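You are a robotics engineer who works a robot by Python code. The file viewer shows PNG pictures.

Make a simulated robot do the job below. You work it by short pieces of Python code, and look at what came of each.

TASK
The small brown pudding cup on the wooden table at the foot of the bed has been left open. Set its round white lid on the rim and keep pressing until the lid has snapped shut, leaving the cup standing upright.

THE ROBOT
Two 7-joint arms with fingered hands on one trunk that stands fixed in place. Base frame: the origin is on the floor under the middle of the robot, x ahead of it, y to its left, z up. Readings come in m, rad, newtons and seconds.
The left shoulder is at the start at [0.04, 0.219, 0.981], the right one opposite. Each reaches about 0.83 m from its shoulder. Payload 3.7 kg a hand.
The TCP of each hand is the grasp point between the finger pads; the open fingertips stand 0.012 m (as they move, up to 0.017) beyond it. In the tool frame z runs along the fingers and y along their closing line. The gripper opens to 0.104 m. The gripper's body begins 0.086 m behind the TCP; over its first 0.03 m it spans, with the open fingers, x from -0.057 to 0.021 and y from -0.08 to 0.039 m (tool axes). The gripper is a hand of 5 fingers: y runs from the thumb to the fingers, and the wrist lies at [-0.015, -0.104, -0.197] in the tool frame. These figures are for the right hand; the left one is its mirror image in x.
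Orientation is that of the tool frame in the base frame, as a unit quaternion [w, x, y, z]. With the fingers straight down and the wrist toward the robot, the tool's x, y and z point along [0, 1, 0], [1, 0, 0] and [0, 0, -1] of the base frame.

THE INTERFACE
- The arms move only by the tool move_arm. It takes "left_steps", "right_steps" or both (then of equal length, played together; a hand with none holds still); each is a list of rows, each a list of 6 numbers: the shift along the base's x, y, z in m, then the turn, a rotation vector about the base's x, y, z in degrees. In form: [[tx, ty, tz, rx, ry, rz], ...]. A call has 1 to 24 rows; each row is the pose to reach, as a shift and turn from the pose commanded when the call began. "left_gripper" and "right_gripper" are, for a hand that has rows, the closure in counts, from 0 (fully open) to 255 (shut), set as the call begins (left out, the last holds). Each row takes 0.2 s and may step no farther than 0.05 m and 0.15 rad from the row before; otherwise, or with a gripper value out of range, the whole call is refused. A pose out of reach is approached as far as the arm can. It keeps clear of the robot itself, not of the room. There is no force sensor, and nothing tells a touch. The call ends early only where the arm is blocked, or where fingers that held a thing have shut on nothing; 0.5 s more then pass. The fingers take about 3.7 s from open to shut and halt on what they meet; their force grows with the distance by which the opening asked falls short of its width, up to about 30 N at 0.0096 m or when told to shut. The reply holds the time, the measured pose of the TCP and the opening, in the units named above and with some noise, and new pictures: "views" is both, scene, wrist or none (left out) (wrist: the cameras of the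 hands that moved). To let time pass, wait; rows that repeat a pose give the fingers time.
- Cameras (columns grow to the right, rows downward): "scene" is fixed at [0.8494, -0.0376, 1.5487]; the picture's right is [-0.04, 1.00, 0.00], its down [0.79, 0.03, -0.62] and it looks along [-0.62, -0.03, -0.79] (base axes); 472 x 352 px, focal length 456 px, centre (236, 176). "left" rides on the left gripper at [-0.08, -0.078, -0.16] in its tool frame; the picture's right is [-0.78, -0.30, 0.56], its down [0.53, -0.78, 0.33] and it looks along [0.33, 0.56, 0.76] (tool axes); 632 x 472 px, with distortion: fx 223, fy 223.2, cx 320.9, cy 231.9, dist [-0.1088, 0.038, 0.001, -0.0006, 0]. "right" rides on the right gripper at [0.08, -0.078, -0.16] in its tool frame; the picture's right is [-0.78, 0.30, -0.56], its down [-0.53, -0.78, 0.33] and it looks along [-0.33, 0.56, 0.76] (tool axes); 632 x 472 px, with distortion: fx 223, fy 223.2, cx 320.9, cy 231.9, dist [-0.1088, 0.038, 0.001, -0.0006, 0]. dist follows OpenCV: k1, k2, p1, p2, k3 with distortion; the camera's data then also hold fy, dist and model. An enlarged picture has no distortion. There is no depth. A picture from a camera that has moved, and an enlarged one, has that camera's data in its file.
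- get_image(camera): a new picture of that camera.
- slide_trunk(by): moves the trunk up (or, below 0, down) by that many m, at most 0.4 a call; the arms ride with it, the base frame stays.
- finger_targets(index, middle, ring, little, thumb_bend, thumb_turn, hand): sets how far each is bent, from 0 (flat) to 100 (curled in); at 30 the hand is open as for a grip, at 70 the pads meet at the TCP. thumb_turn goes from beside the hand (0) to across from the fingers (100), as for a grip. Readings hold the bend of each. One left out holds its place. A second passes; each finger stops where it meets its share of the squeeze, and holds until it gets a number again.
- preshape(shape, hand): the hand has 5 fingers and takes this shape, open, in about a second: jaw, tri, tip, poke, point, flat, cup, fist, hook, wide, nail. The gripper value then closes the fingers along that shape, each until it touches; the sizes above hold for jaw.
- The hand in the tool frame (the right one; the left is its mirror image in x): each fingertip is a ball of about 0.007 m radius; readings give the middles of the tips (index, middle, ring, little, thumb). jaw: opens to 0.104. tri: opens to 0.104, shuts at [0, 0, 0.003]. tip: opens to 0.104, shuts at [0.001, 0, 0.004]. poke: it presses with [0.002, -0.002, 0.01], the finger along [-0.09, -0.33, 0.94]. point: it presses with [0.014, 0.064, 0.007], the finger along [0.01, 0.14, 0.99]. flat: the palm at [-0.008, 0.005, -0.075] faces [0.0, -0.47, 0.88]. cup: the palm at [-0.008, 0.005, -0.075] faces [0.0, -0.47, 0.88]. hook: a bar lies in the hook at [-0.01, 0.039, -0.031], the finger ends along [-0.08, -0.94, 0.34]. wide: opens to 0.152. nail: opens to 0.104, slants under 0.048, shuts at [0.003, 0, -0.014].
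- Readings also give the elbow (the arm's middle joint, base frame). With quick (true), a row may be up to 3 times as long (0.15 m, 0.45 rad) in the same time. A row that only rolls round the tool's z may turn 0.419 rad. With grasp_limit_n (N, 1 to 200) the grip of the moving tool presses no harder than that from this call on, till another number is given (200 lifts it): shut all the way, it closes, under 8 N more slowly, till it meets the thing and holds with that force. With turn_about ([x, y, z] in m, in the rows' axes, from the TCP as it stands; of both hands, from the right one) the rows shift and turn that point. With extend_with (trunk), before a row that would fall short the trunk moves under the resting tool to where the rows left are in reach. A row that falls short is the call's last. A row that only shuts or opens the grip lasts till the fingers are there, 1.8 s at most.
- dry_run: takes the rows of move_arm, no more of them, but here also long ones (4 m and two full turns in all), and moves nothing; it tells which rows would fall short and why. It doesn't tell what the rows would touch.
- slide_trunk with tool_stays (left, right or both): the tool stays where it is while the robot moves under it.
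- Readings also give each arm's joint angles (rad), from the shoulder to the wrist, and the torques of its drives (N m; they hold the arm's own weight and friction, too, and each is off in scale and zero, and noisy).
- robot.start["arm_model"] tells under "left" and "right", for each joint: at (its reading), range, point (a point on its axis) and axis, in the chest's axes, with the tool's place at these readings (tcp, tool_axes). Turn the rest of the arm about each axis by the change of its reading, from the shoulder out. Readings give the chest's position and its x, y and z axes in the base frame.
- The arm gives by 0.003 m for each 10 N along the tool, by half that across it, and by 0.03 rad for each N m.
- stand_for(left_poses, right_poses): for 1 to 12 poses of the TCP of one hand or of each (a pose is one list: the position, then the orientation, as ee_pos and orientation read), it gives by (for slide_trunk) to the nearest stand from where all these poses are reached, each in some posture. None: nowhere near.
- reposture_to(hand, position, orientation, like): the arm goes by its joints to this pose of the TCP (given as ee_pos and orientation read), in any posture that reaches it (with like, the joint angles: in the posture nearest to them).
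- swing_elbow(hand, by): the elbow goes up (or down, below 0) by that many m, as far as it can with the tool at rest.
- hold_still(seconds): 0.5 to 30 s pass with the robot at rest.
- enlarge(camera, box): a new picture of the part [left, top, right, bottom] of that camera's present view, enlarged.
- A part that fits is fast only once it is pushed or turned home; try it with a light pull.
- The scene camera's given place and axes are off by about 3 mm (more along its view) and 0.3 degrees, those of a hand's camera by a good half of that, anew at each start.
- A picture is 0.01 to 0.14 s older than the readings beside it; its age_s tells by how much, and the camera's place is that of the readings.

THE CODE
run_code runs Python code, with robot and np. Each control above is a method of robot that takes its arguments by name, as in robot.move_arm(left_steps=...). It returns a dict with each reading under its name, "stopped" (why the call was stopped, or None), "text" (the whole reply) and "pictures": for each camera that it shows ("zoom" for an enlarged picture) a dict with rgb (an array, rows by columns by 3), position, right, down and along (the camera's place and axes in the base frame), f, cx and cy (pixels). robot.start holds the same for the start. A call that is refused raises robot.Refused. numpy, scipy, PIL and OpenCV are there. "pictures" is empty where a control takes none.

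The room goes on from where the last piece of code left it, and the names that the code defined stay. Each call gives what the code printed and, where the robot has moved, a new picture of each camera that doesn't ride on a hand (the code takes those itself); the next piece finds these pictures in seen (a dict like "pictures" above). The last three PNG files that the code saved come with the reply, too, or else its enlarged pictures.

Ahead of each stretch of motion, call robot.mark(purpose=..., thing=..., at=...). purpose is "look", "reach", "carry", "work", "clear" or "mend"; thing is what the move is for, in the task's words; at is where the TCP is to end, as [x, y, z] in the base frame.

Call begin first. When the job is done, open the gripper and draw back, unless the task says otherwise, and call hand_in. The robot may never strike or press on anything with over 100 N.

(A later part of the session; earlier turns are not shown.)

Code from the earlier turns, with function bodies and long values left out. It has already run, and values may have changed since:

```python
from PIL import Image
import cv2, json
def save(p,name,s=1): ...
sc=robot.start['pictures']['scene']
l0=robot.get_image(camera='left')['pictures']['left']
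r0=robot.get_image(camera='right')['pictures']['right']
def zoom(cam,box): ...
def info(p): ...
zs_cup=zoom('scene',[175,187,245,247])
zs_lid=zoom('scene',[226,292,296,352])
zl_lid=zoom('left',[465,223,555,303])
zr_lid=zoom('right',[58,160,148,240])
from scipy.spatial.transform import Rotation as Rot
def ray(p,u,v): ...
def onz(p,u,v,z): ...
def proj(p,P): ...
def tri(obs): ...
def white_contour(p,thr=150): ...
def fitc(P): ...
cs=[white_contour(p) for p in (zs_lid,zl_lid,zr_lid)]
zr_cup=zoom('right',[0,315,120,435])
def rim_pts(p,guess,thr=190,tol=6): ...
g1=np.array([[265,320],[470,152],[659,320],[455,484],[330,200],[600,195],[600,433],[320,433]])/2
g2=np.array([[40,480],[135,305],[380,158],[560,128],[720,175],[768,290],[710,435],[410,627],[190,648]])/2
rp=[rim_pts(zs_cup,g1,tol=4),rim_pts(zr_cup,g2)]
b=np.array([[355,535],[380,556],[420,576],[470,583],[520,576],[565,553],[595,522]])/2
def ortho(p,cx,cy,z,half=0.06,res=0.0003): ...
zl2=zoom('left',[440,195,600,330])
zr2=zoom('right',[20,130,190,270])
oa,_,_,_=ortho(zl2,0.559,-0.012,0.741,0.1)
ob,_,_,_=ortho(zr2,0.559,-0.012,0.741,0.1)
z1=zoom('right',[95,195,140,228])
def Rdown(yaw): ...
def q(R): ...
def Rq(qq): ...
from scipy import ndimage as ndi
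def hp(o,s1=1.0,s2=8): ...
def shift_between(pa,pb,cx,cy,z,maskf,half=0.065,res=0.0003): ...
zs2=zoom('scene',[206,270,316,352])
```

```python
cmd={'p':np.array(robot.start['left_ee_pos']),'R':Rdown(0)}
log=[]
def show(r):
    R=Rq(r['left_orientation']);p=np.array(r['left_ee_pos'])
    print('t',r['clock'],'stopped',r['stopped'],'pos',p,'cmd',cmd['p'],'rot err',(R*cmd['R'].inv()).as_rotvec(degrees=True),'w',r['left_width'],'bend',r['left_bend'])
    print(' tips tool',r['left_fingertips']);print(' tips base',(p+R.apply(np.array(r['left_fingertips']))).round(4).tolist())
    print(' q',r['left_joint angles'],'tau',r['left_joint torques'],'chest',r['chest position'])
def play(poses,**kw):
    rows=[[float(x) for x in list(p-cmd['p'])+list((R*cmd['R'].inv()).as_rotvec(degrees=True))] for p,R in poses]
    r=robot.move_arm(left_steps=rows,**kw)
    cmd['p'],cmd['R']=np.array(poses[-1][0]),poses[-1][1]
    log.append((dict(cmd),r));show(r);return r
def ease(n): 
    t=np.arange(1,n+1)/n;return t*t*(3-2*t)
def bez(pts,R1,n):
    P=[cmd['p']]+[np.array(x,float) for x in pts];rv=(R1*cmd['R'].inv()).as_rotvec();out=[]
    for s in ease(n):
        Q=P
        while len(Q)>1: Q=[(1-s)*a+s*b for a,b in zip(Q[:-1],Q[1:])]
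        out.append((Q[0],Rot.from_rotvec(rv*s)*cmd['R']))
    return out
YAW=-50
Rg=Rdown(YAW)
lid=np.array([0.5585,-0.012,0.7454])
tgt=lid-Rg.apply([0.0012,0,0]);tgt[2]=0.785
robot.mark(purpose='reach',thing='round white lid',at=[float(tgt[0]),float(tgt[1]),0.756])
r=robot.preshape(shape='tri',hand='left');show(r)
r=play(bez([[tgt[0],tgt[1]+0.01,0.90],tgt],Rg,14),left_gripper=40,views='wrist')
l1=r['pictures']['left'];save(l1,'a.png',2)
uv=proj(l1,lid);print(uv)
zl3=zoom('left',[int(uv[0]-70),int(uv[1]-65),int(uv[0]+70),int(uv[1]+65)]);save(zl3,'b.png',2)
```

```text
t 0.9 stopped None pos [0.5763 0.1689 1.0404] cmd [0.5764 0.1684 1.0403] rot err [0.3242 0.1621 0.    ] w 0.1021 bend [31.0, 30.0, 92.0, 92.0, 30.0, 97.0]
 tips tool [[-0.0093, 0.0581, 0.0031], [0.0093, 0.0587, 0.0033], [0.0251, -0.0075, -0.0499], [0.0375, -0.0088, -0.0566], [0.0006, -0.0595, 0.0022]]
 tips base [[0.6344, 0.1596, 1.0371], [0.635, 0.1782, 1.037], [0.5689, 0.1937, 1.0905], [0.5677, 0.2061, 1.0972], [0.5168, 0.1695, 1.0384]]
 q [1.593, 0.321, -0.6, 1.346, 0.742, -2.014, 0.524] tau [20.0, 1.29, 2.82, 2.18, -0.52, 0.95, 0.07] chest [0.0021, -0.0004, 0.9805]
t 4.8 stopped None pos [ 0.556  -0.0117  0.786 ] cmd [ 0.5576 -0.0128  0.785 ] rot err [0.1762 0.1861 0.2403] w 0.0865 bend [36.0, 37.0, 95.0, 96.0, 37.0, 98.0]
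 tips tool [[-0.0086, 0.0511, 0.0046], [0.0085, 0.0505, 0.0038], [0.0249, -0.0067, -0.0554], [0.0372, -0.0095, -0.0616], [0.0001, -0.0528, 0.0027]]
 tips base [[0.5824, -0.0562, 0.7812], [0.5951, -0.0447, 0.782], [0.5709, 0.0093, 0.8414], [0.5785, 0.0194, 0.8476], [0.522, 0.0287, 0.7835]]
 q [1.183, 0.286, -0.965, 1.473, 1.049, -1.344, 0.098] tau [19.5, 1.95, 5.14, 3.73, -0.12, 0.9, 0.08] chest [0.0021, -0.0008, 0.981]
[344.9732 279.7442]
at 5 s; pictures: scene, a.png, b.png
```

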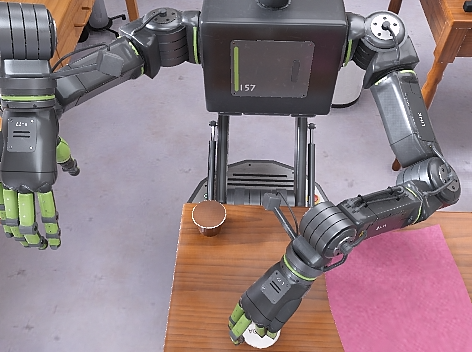

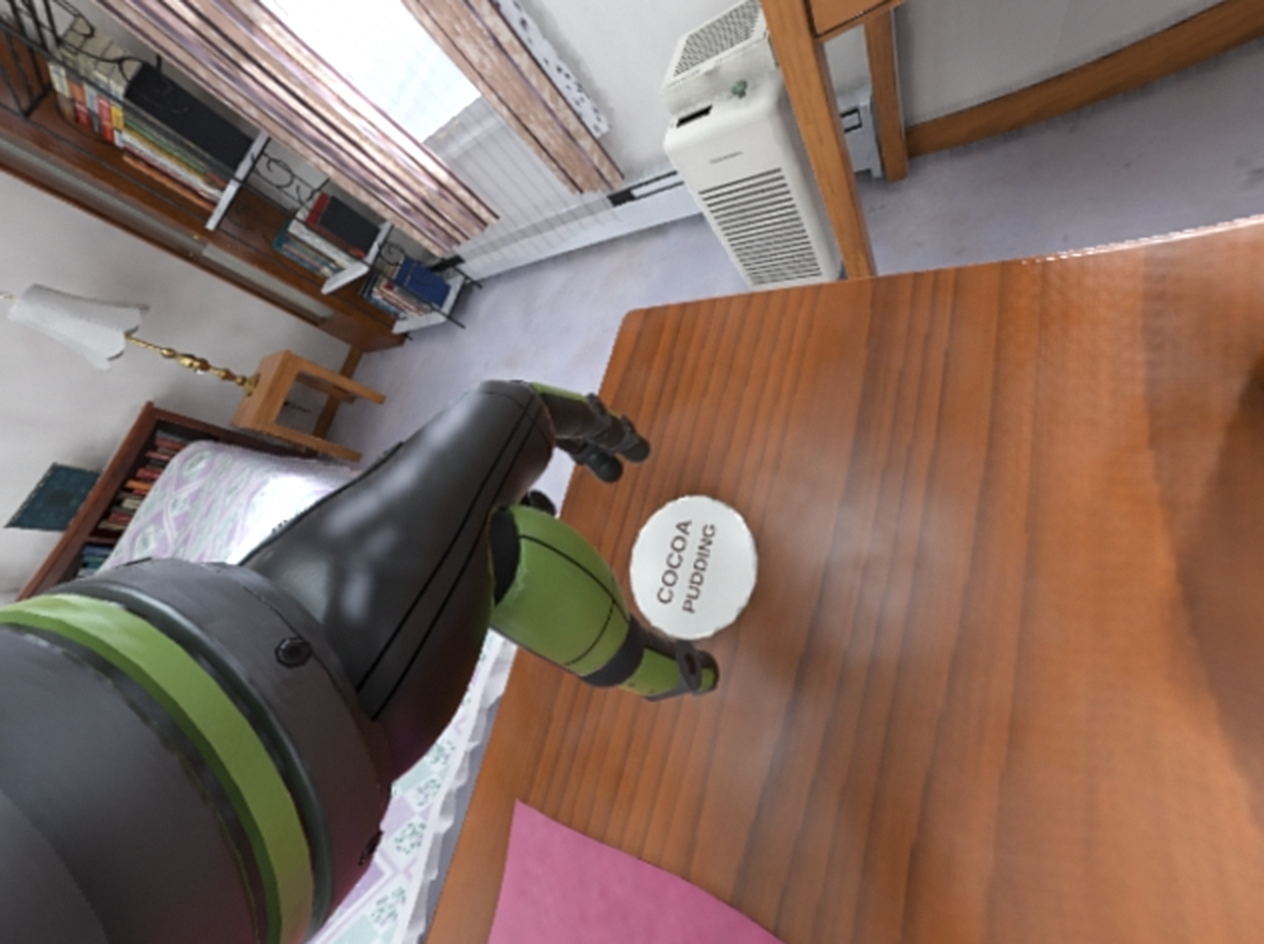

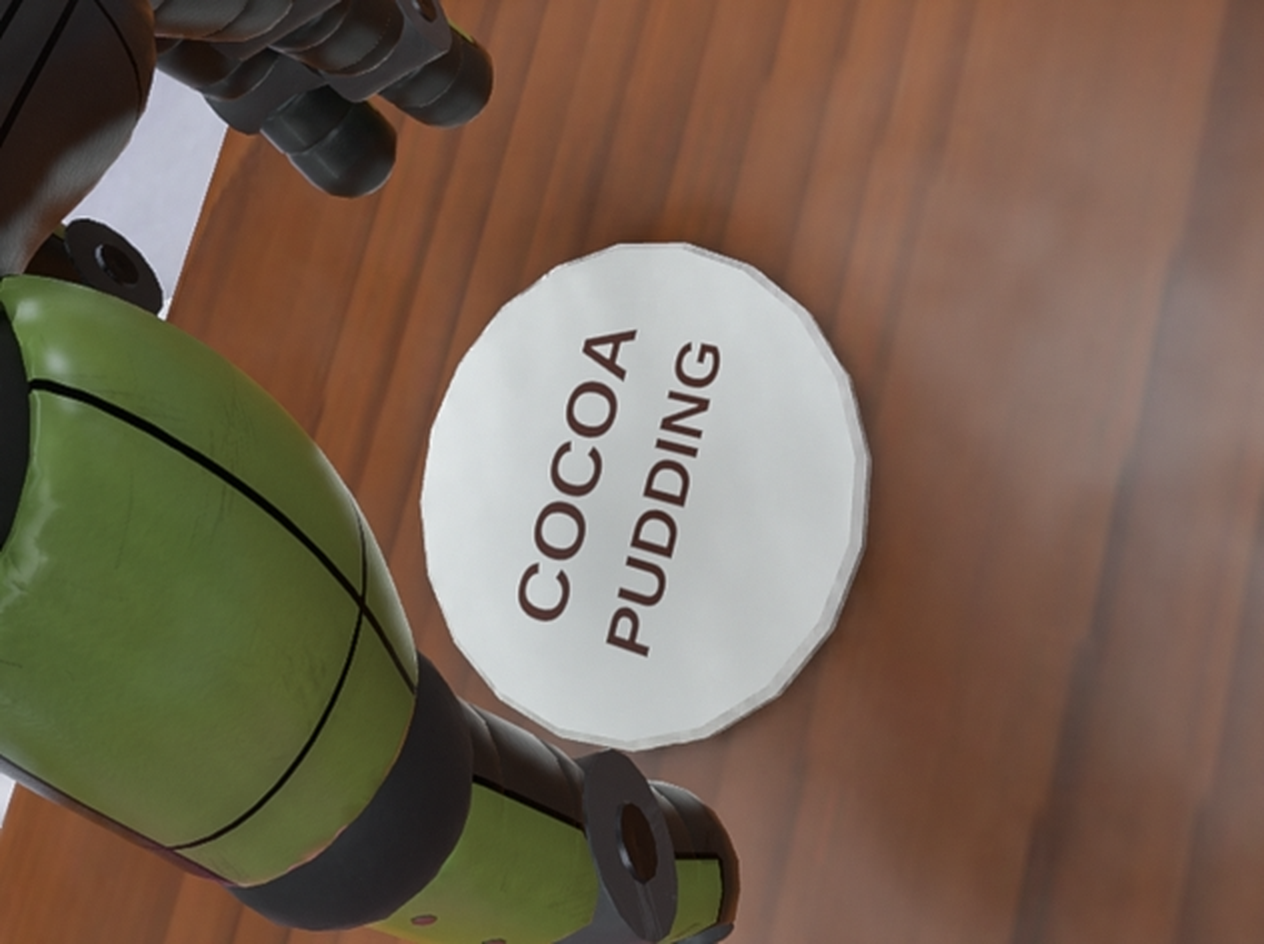

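```python
c3=white_contour(zl3,150)
for z in (0.738,0.741,0.744,0.747):
    print(z,[np.round(fitc(onz(p,c[:,0]+.5,c[:,1]+.5,z)),4) for p,c in zip((zl3,zl_lid,zr_lid),(c3,cs[1],cs[2]))])
def avg_read(n=8):
    rs=[robot.get_image(camera='left') for _ in range(n)]
    return rs
rr=robot.get_image(camera='left');print(rr.keys());print(rr['text'])
def tips_base(r): return np.array(r['left_ee_pos'])+Rq(r['left_orientation']).apply(np.array(r['left_fingertips']))
def draw(p,name,balls=(),circles=(),s=2):
    im=cv2.resize(np.asarray(p['rgb']).astype('uint8'),None,fx=s,fy=s,interpolation=cv2.INTER_CUBIC)
    for b in balls:
        d=b-p['position'];d/=np.linalg.norm(d);e1=np.cross(d,[0,1,0.1]);e1/=np.linalg.norm(e1);e2=np.cross(d,e1)
        t=np.linspace(0,2*np.pi,40);uv=proj(p,b+0.007*(np.cos(t)[:,None]*e1+np.sin(t)[:,None]*e2))*s
        cv2.polylines(im,[np.round(uv).astype('i4')],True,(255,0,0),1)
    for c,rad in circles:
        t=np.linspace(0,2*np.pi,80);uv=proj(p,np.array(c)+rad*np.c_[np.cos(t),np.sin(t),0*t])*s
        cv2.polylines(im,[np.round(uv).astype('i4')],True,(0,255,255),1)
    Image.fromarray(im).save(name)
T=tips_base(r)[[0,1,4]]
draw(zl3,'a.png',T,[(lid,0.0357)])
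zr3=zoom('right',[45,145,165,255]);draw(zr3,'b.png',T,[(lid,0.0357)])
zs3=zoom('scene',[216,282,306,352]);draw(zs3,'c.png',T,[(lid,0.0357)])
```

```text
0.738 [array([ 0.5627, -0.0096,  0.0368,  0.0002]), array([ 0.5584, -0.0135,  0.0362,  0.0002]), array([ 0.5624, -0.0096,  0.0359,  0.0002])]
0.741 [array([ 0.561 , -0.0095,  0.0362,  0.0002]), array([ 0.558 , -0.0128,  0.036 ,  0.0002]), array([ 0.5616, -0.0109,  0.0356,  0.0002])]
0.744 [array([ 0.5593, -0.0094,  0.0357,  0.0002]), array([ 0.5576, -0.0122,  0.0357,  0.0002]), array([ 0.5607, -0.0122,  0.0354,  0.0002])]
0.747 [array([ 0.5576, -0.0093,  0.0352,  0.0002]), array([ 0.5573, -0.0115,  0.0355,  0.0002]), array([ 0.5599, -0.0135,  0.0352,  0.0002])]
dict_keys(['stopped', 'text', 'taken', 'pictures'])
taken
at 5 s; pictures: a.png, b.png, c.png
```

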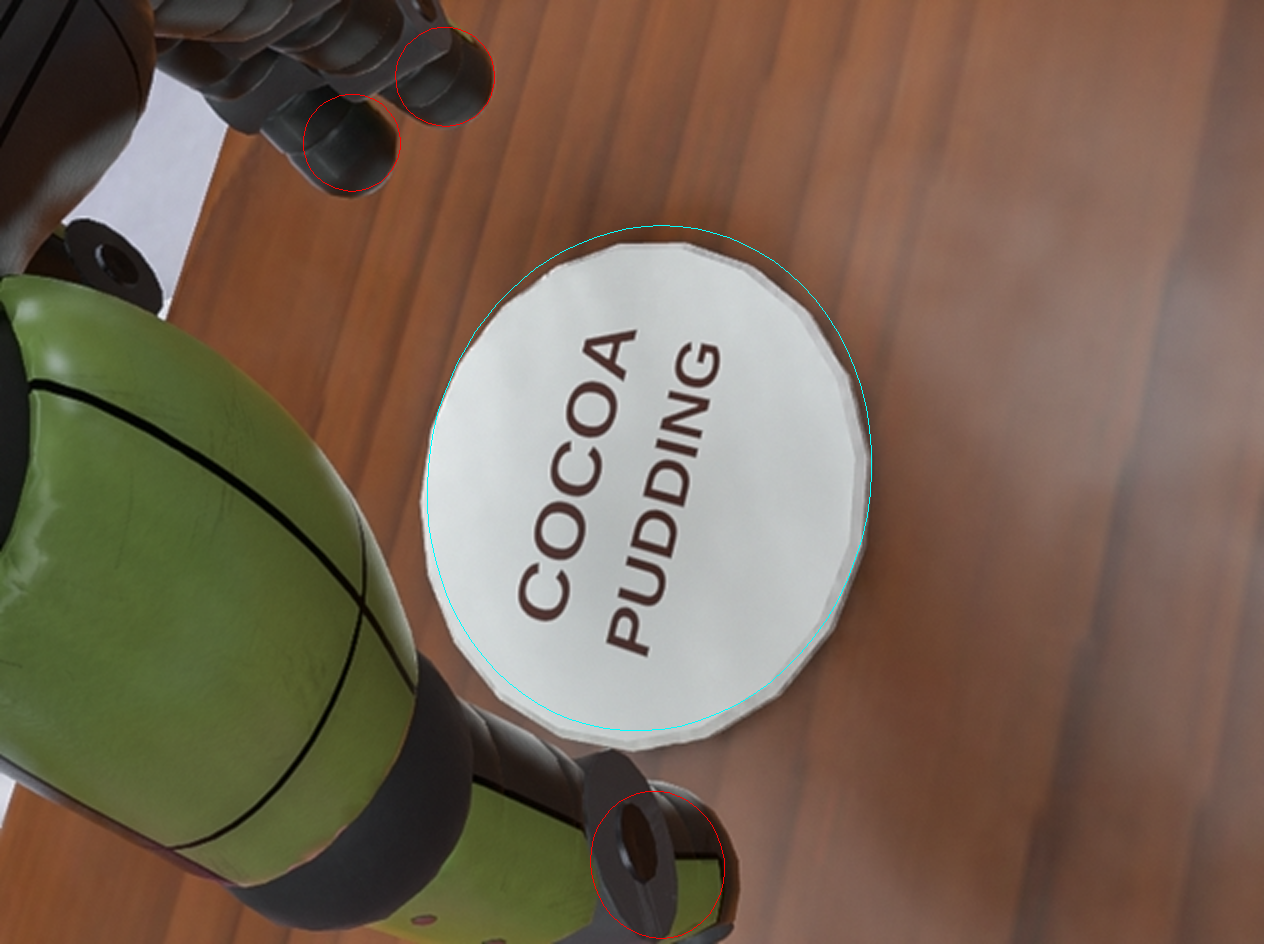

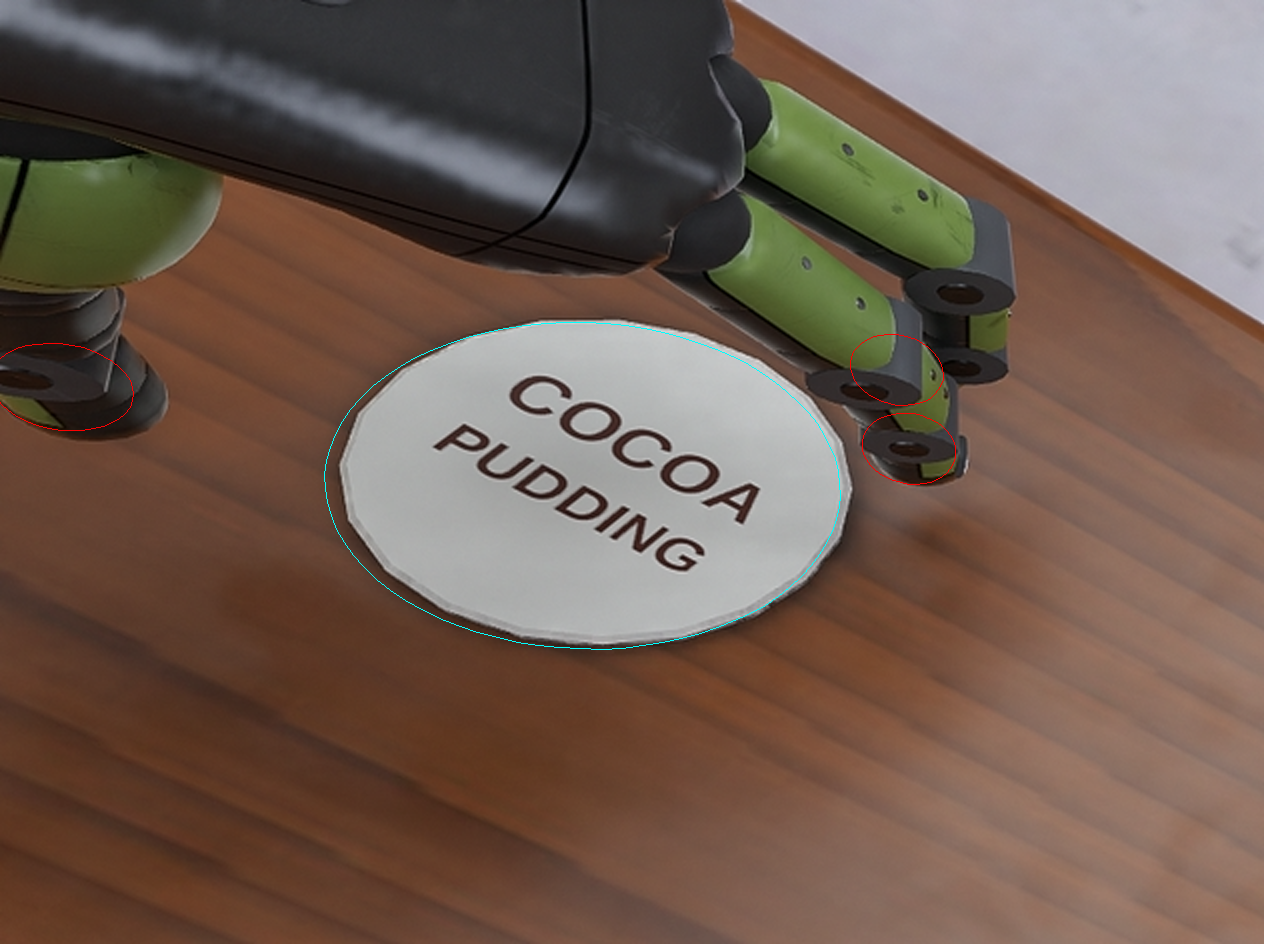

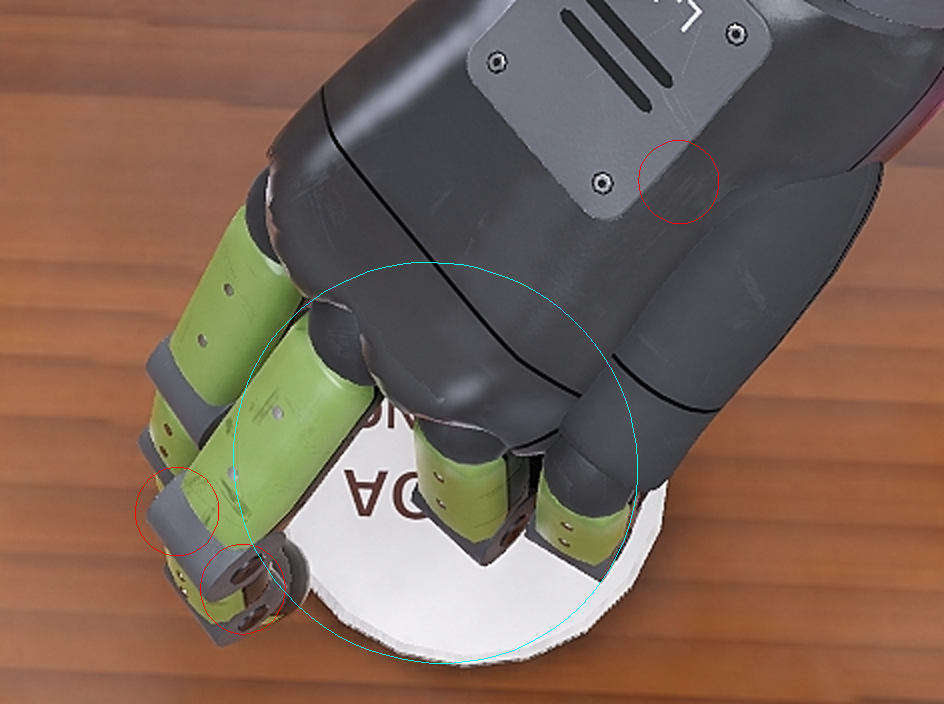

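```python
tgt=np.array([0.5610,-0.0112,0.751])
robot.mark(purpose='reach',thing='round white lid',at=tgt.tolist())
r=play(bez([[tgt[0],tgt[1],0.768],tgt],Rg,5),views='wrist')
lid=np.array([0.5593,-0.0096,0.744])
def zat(cam,P,h=60):
    p=robot.get_image(camera=cam)['pictures'][cam];uv=proj(p,P);H,W=p['rgb'].shape[:2]
    w=h*4/3
    b=[max(0,int(uv[0]-w)),max(0,int(uv[1]-h)),min(W,int(uv[0]+w)),min(H,int(uv[1]+h))]
    return zoom(cam,b)
T=tips_base(r)[[0,1,4]]
za=zat('left',lid,80);draw(za,'a.png',T,[(lid,0.0357)])
zb=zat('right',lid,40);draw(zb,'b.png',T,[(lid,0.0357)])
```

```text
t 6.3 stopped None pos [ 0.5573 -0.0101  0.7517] cmd [ 0.561  -0.0112  0.751 ] rot err [0.0685 0.1469 0.2403] w 0.0866 bend [36.0, 36.0, 95.0, 96.0, 37.0, 98.0]
 tips tool [[-0.0086, 0.0511, 0.0046], [0.0094, 0.051, 0.0041], [0.0249, -0.0067, -0.0554], [0.0372, -0.0095, -0.0616], [0.0001, -0.0528, 0.0027]]
 tips base [[0.5837, -0.0547, 0.747], [0.5974, -0.043, 0.7475], [0.5721, 0.011, 0.8071], [0.5797, 0.0211, 0.8133], [0.5233, 0.0303, 0.7491]]
 q [1.124, 0.293, -0.984, 1.461, 1.014, -1.283, 0.075] tau [18.03, 1.87, 4.79, 3.89, -0.26, 0.87, 0.09] chest [0.002, -0.0007, 0.981]
at 6 s; pictures: scene, a.png, b.png
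```

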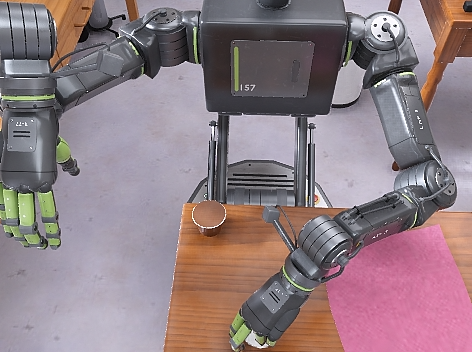

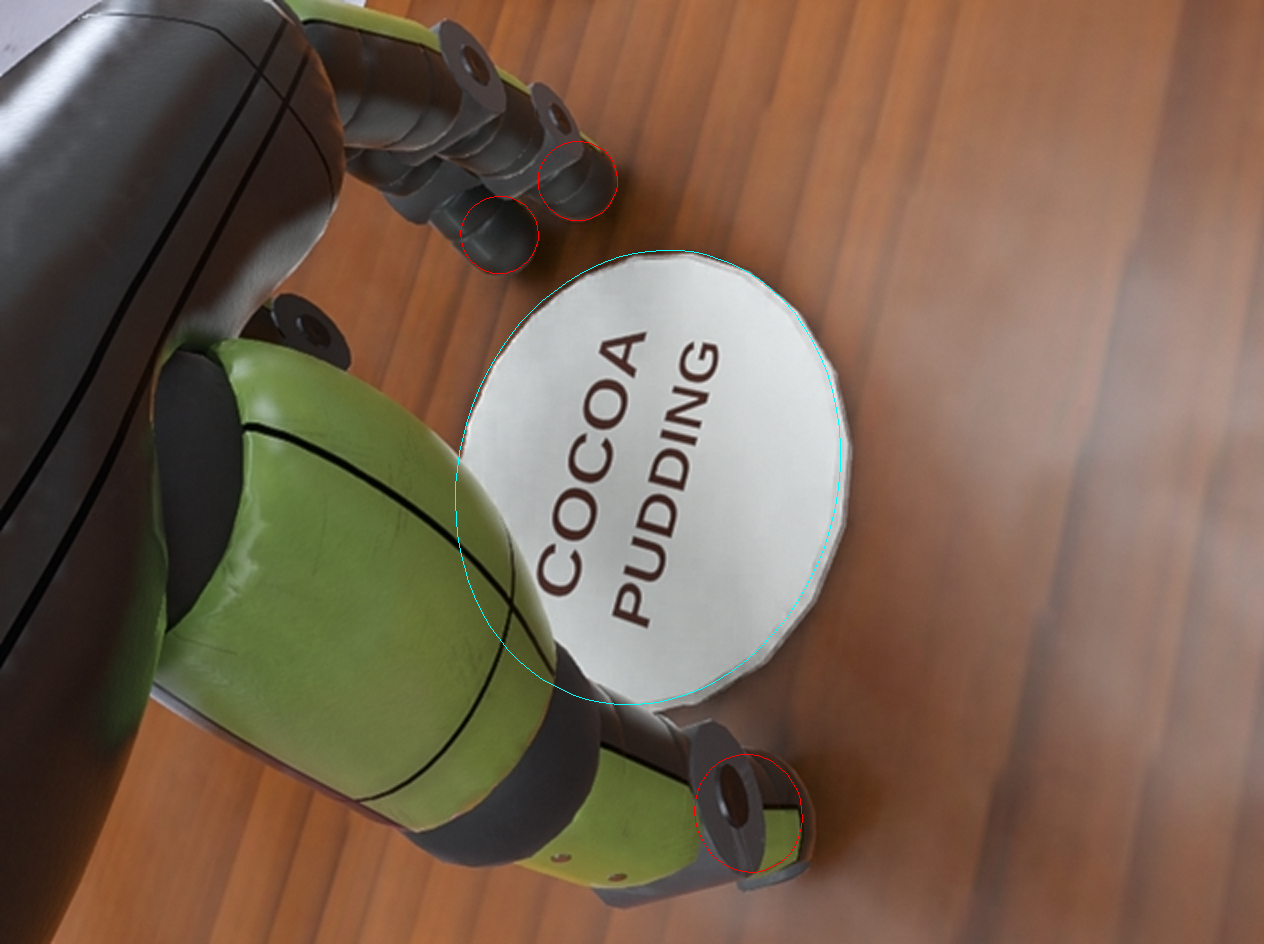

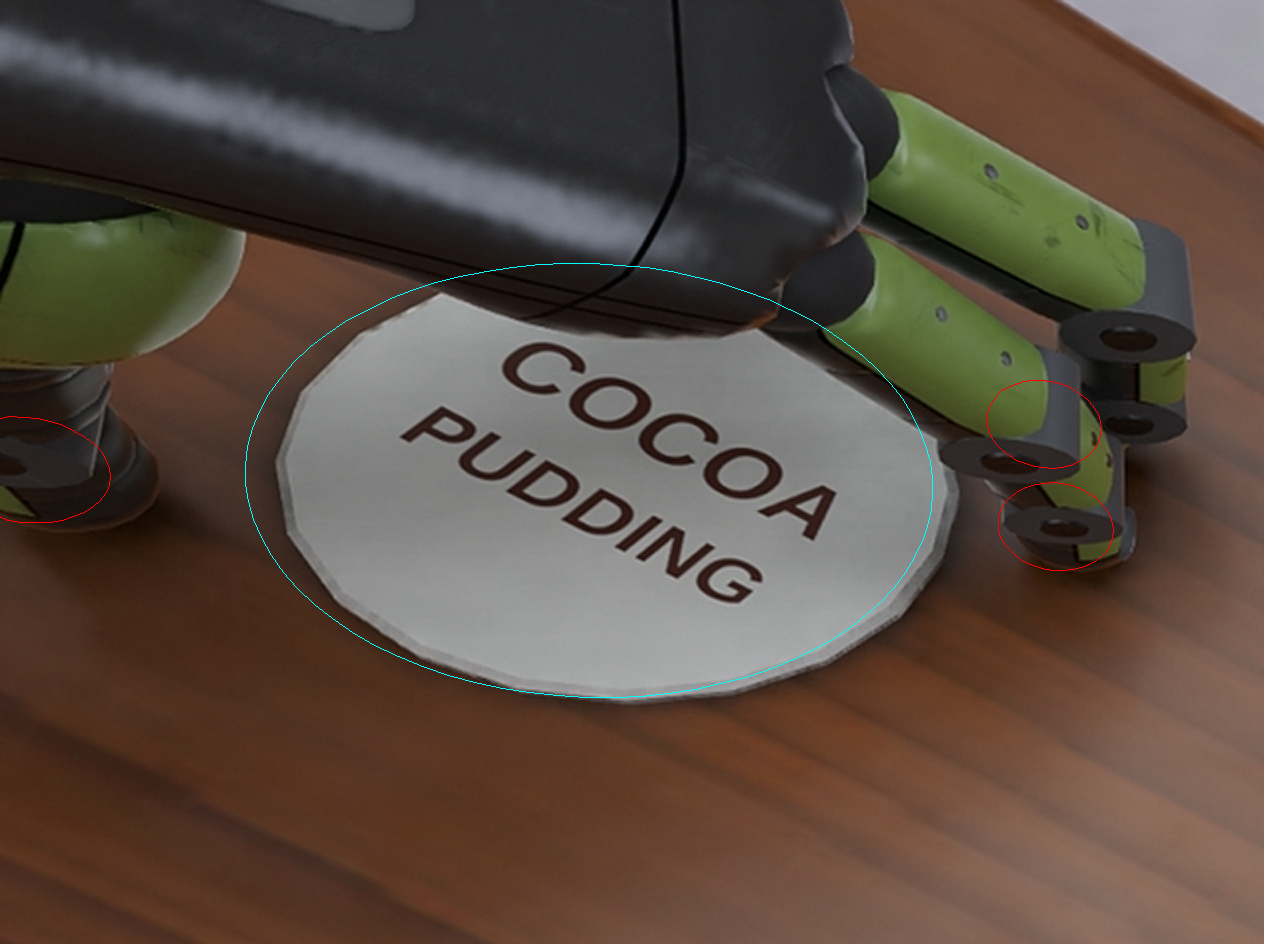

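```python
r=play([(cmd['p']+[0,0,-0.0015],Rg)])
T=tips_base(r)[[0,1,4]]
za2=zat('left',lid,80);draw(za2,'a.png',T,[(lid,0.0357)])
def lid_edge(p,c0,rad,thr=130,tol=0.003):
    c=white_contour(p,thr);P=onz(p,c[:,0]+.5,c[:,1]+.5,c0[2]);cx,cy,rr=c0[0],c0[1],rad
    for t in (tol,0.002,0.001,0.0007,0.0007):
        k=np.abs(np.hypot(P[:,0]-cx,P[:,1]-cy)-rr)<t;cx,cy,rr,s=fitc(P[k])
    return np.array([cx,cy,rr,s]),c[k]
for p in (zl3,za,za2):
    e,_=lid_edge(p,lid,0.0357);print(e,p['position'],(e[:2]-p['position'][:2])*0.0357/e[2],(0.744-p['position'][2])*0.0357/e[2])
```

```text
t 6.8 stopped None pos [ 0.5583 -0.0102  0.7522] cmd [ 0.561  -0.0112  0.7495] rot err [-0.0685 -0.1469  0.1327] w 0.0858 bend [36.0, 37.0, 95.0, 96.0, 37.0, 98.0]
 tips tool [[-0.0086, 0.0511, 0.0046], [0.0078, 0.0502, 0.0042], [0.0249, -0.0067, -0.0554], [0.0372, -0.0095, -0.0616], [0.0001, -0.0528, 0.0027]]
 tips base [[0.5847, -0.0548, 0.7477], [0.5966, -0.0436, 0.7481], [0.5729, 0.011, 0.8076], [0.5805, 0.0211, 0.8138], [0.5244, 0.0302, 0.7494]]
 q [1.122, 0.293, -0.984, 1.457, 1.012, -1.276, 0.072] tau [17.3, 2.27, 4.52, 3.19, -0.34, 0.74, 0.04] chest [0.0024, -0.0024, 0.9814]
[ 0.5593 -0.0094  0.0358  0.0002] [ 0.4446 -0.0045  0.9458] [ 0.1145 -0.0049] -0.2014639358125618
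[ 0.5581 -0.0089  0.0357  0.0002] [ 0.4453 -0.0031  0.9121] [ 0.1128 -0.0058] -0.16816959112874785
[ 0.5599 -0.0099  0.0359  0.0002] [ 0.447  -0.0036  0.9119] [ 0.1124 -0.0062] -0.1671544719874796
at 7 s; pictures: scene, a.png
```

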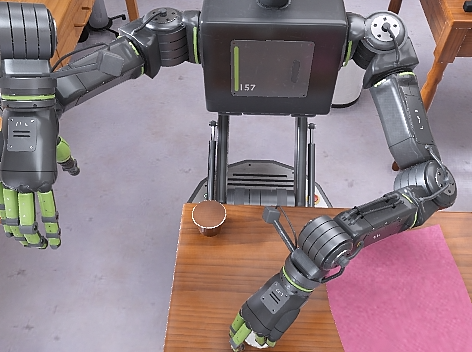

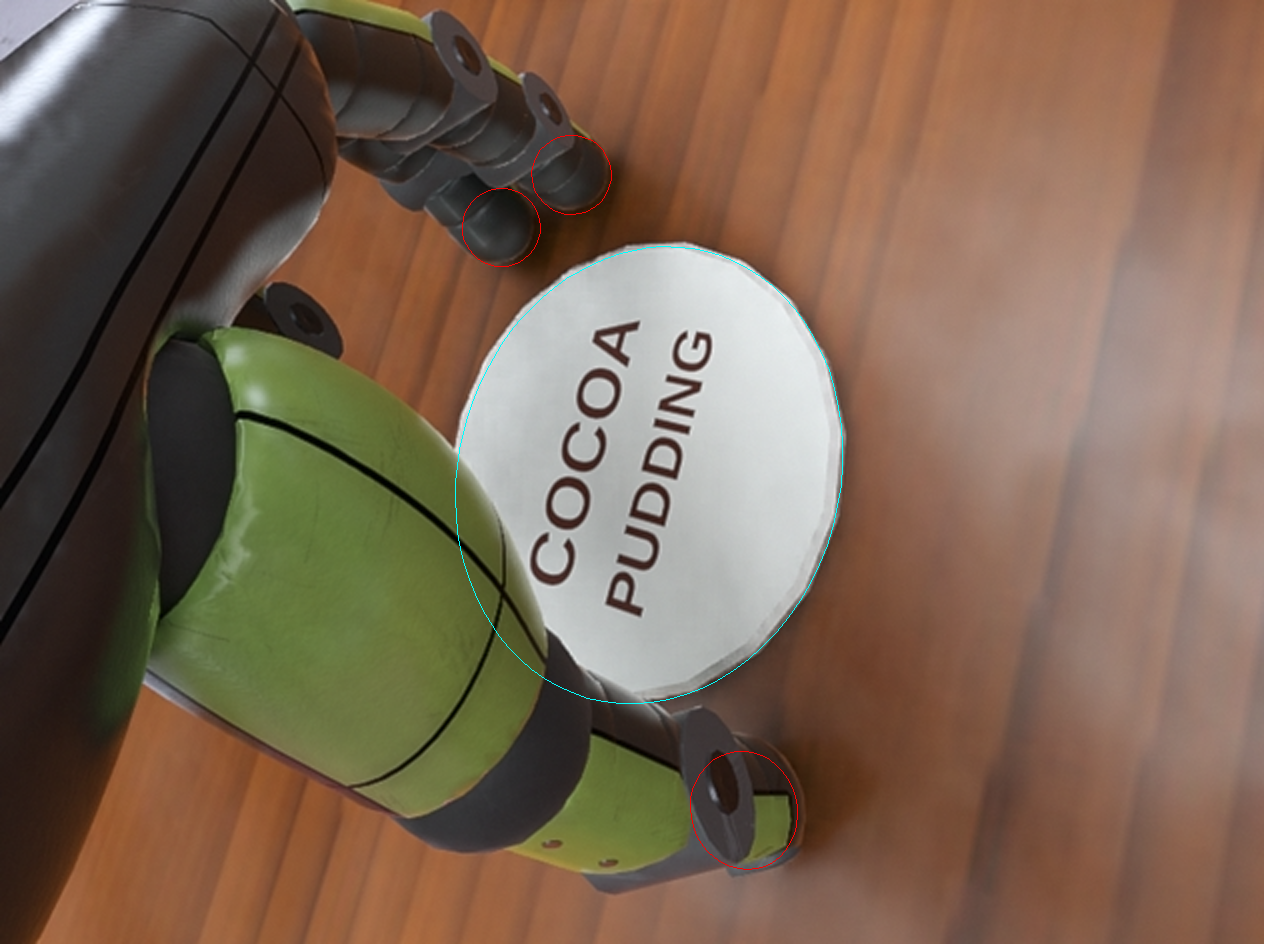

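```python
r=play([(cmd['p'].copy(),Rg)],left_gripper=255,grasp_limit_n=5)
print(r['text'][:300])
T=tips_base(r)[[0,1,4]]
za3=zat('left',lid,80);draw(za3,'a.png',T,[(lid,0.0357)])
zb=zat('right',lid,40);draw(zb,'b.png')
```

```text
t 8.7 stopped None pos [ 0.5583 -0.0101  0.7523] cmd [ 0.561  -0.0112  0.7495] rot err [ 0.0392 -0.1077  0.1327] w 0.0623 bend [46.0, 45.0, 98.0, 99.0, 47.0, 100.0]
 tips tool [[-0.009, 0.0384, 0.0035], [0.0089, 0.0403, 0.0042], [0.0244, -0.0074, -0.0586], [0.0357, -0.0081, -0.0668], [0.0007, -0.0379, 0.0029]]
 tips base [[0.5762, -0.0453, 0.7488], [0.5911, -0.0352, 0.7481], [0.5721, 0.0112, 0.8109], [0.5802, 0.0191, 0.8192], [0.5344, 0.0193, 0.7494]]
 q [1.124, 0.291, -0.984, 1.456, 1.014, -1.279, 0.072] tau [17.51, 1.34, 3.48, 2.42, -0.34, 0.47, -0.03] chest [0.0024, -0.0025, 0.9814]
clock: 8.7
left_ee_pos: [0.5583, -0.0101, 0.7523]
left_orientation: [0.0, 0.939, 0.343, 0.001]
left_width: 0.0623
left_shape: tri
left_bend: [46.0, 45.0, 98.0, 99.0, 47.0, 100.0]
left_fingertips: [[-0.009, 0.0384, 0.0035], [0.0089, 0.0403, 0.0042], [0.0244, -0.0074, -0.0586], [0.0357, -0.0081, -0.06
at 9 s; pictures: scene, a.png, b.png
```

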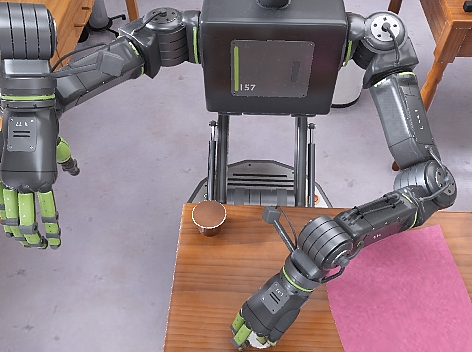

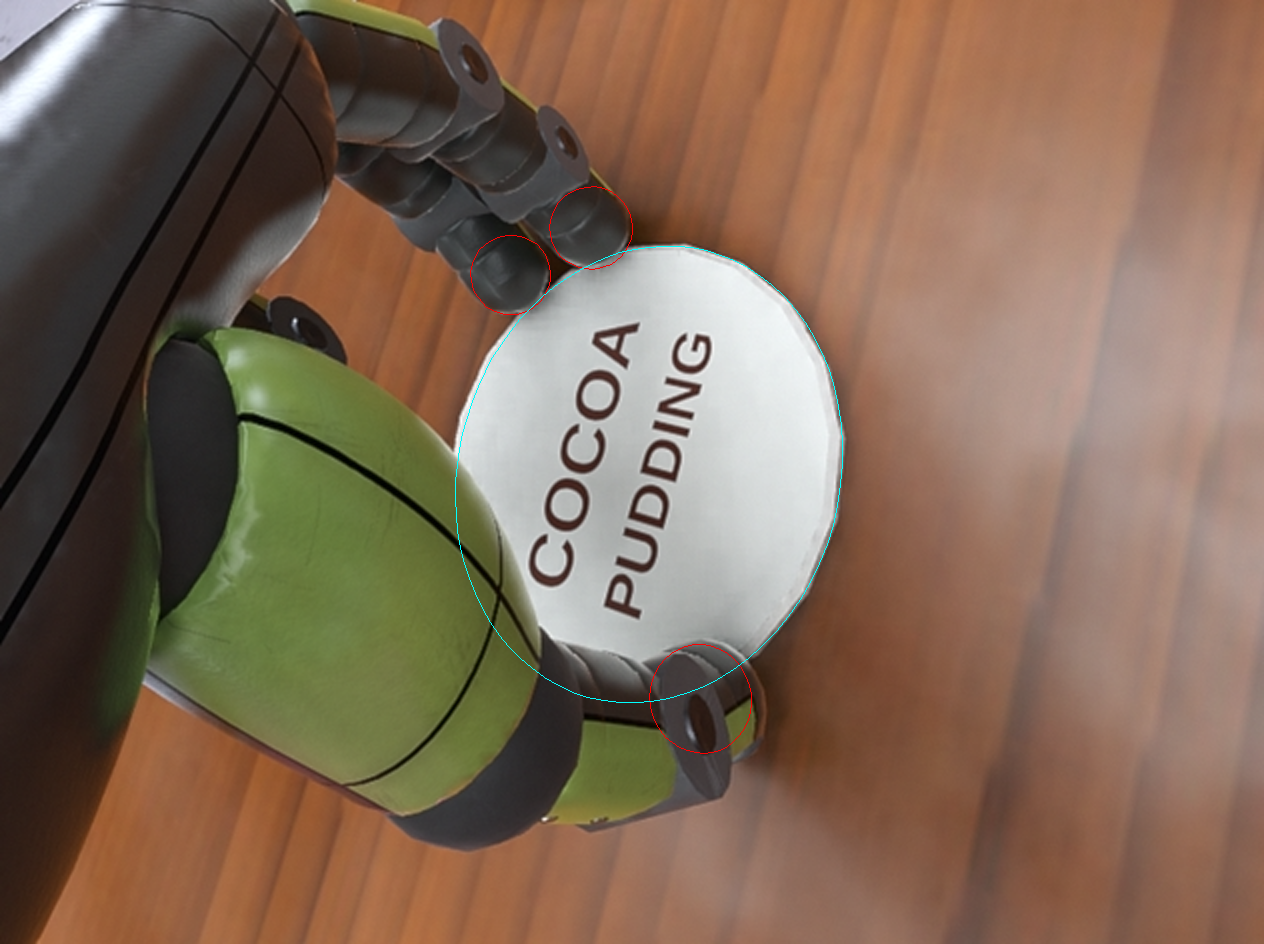

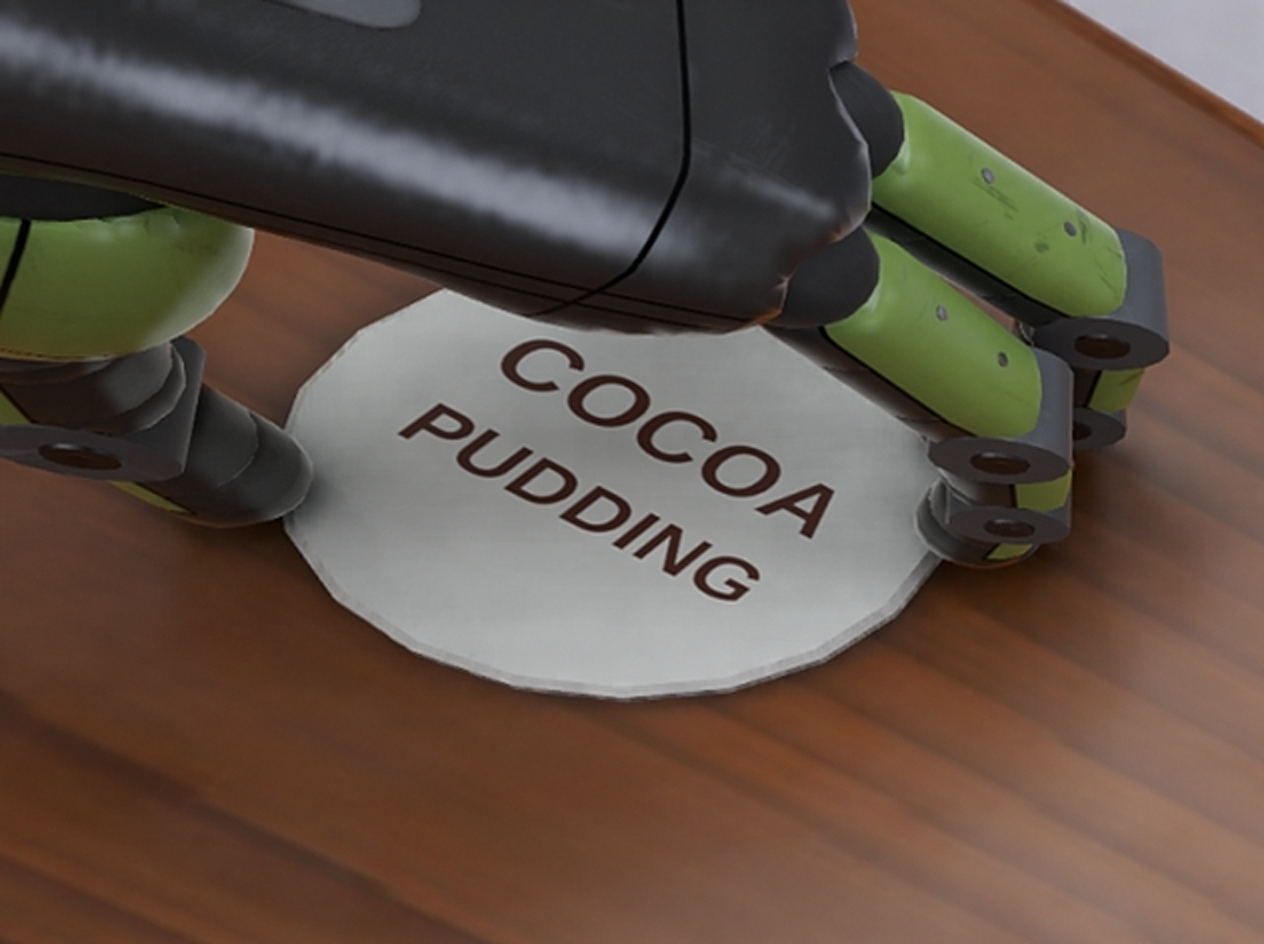

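```python
robot.mark(purpose='carry',thing='round white lid',at=[0.353,-0.116,0.80])
p0=cmd['p'].copy()
r=play([(p0+[0,0,dz],Rg) for dz in (0.004,0.011,0.019,0.027)])
T=tips_base(r)[[0,1,4]]
P=np.array(r['left_ee_pos'])-[0,0,0.008]
za4=zat('left',P,80);draw(za4,'a.png',T)
zb=zat('right',P,45);draw(zb,'b.png')
```

```text
t 10.0 stopped None pos [ 0.561  -0.0102  0.7782] cmd [ 0.561  -0.0112  0.7765] rot err [0.1077 0.0392 0.2403] w 0.0514 bend [51.0, 47.0, 100.0, 100.0, 52.0, 100.0]
 tips tool [[-0.0094, 0.031, 0.0041], [0.0099, 0.0381, 0.0034], [0.0256, -0.0054, -0.0642], [0.037, -0.0064, -0.0688], [0.0, -0.0327, 0.0025]]
 tips base [[0.5738, -0.0399, 0.774], [0.5932, -0.0329, 0.7747], [0.5771, 0.0103, 0.8424], [0.5852, 0.0185, 0.847], [0.5399, 0.0148, 0.7758]]
 q [1.171, 0.279, -0.965, 1.45, 1.04, -1.328, 0.079] tau [19.61, 1.88, 5.26, 3.51, -0.23, 0.98, 0.0] chest [0.0029, -0.0025, 0.9814]
at 10 s; pictures: scene, a.png, b.png
```

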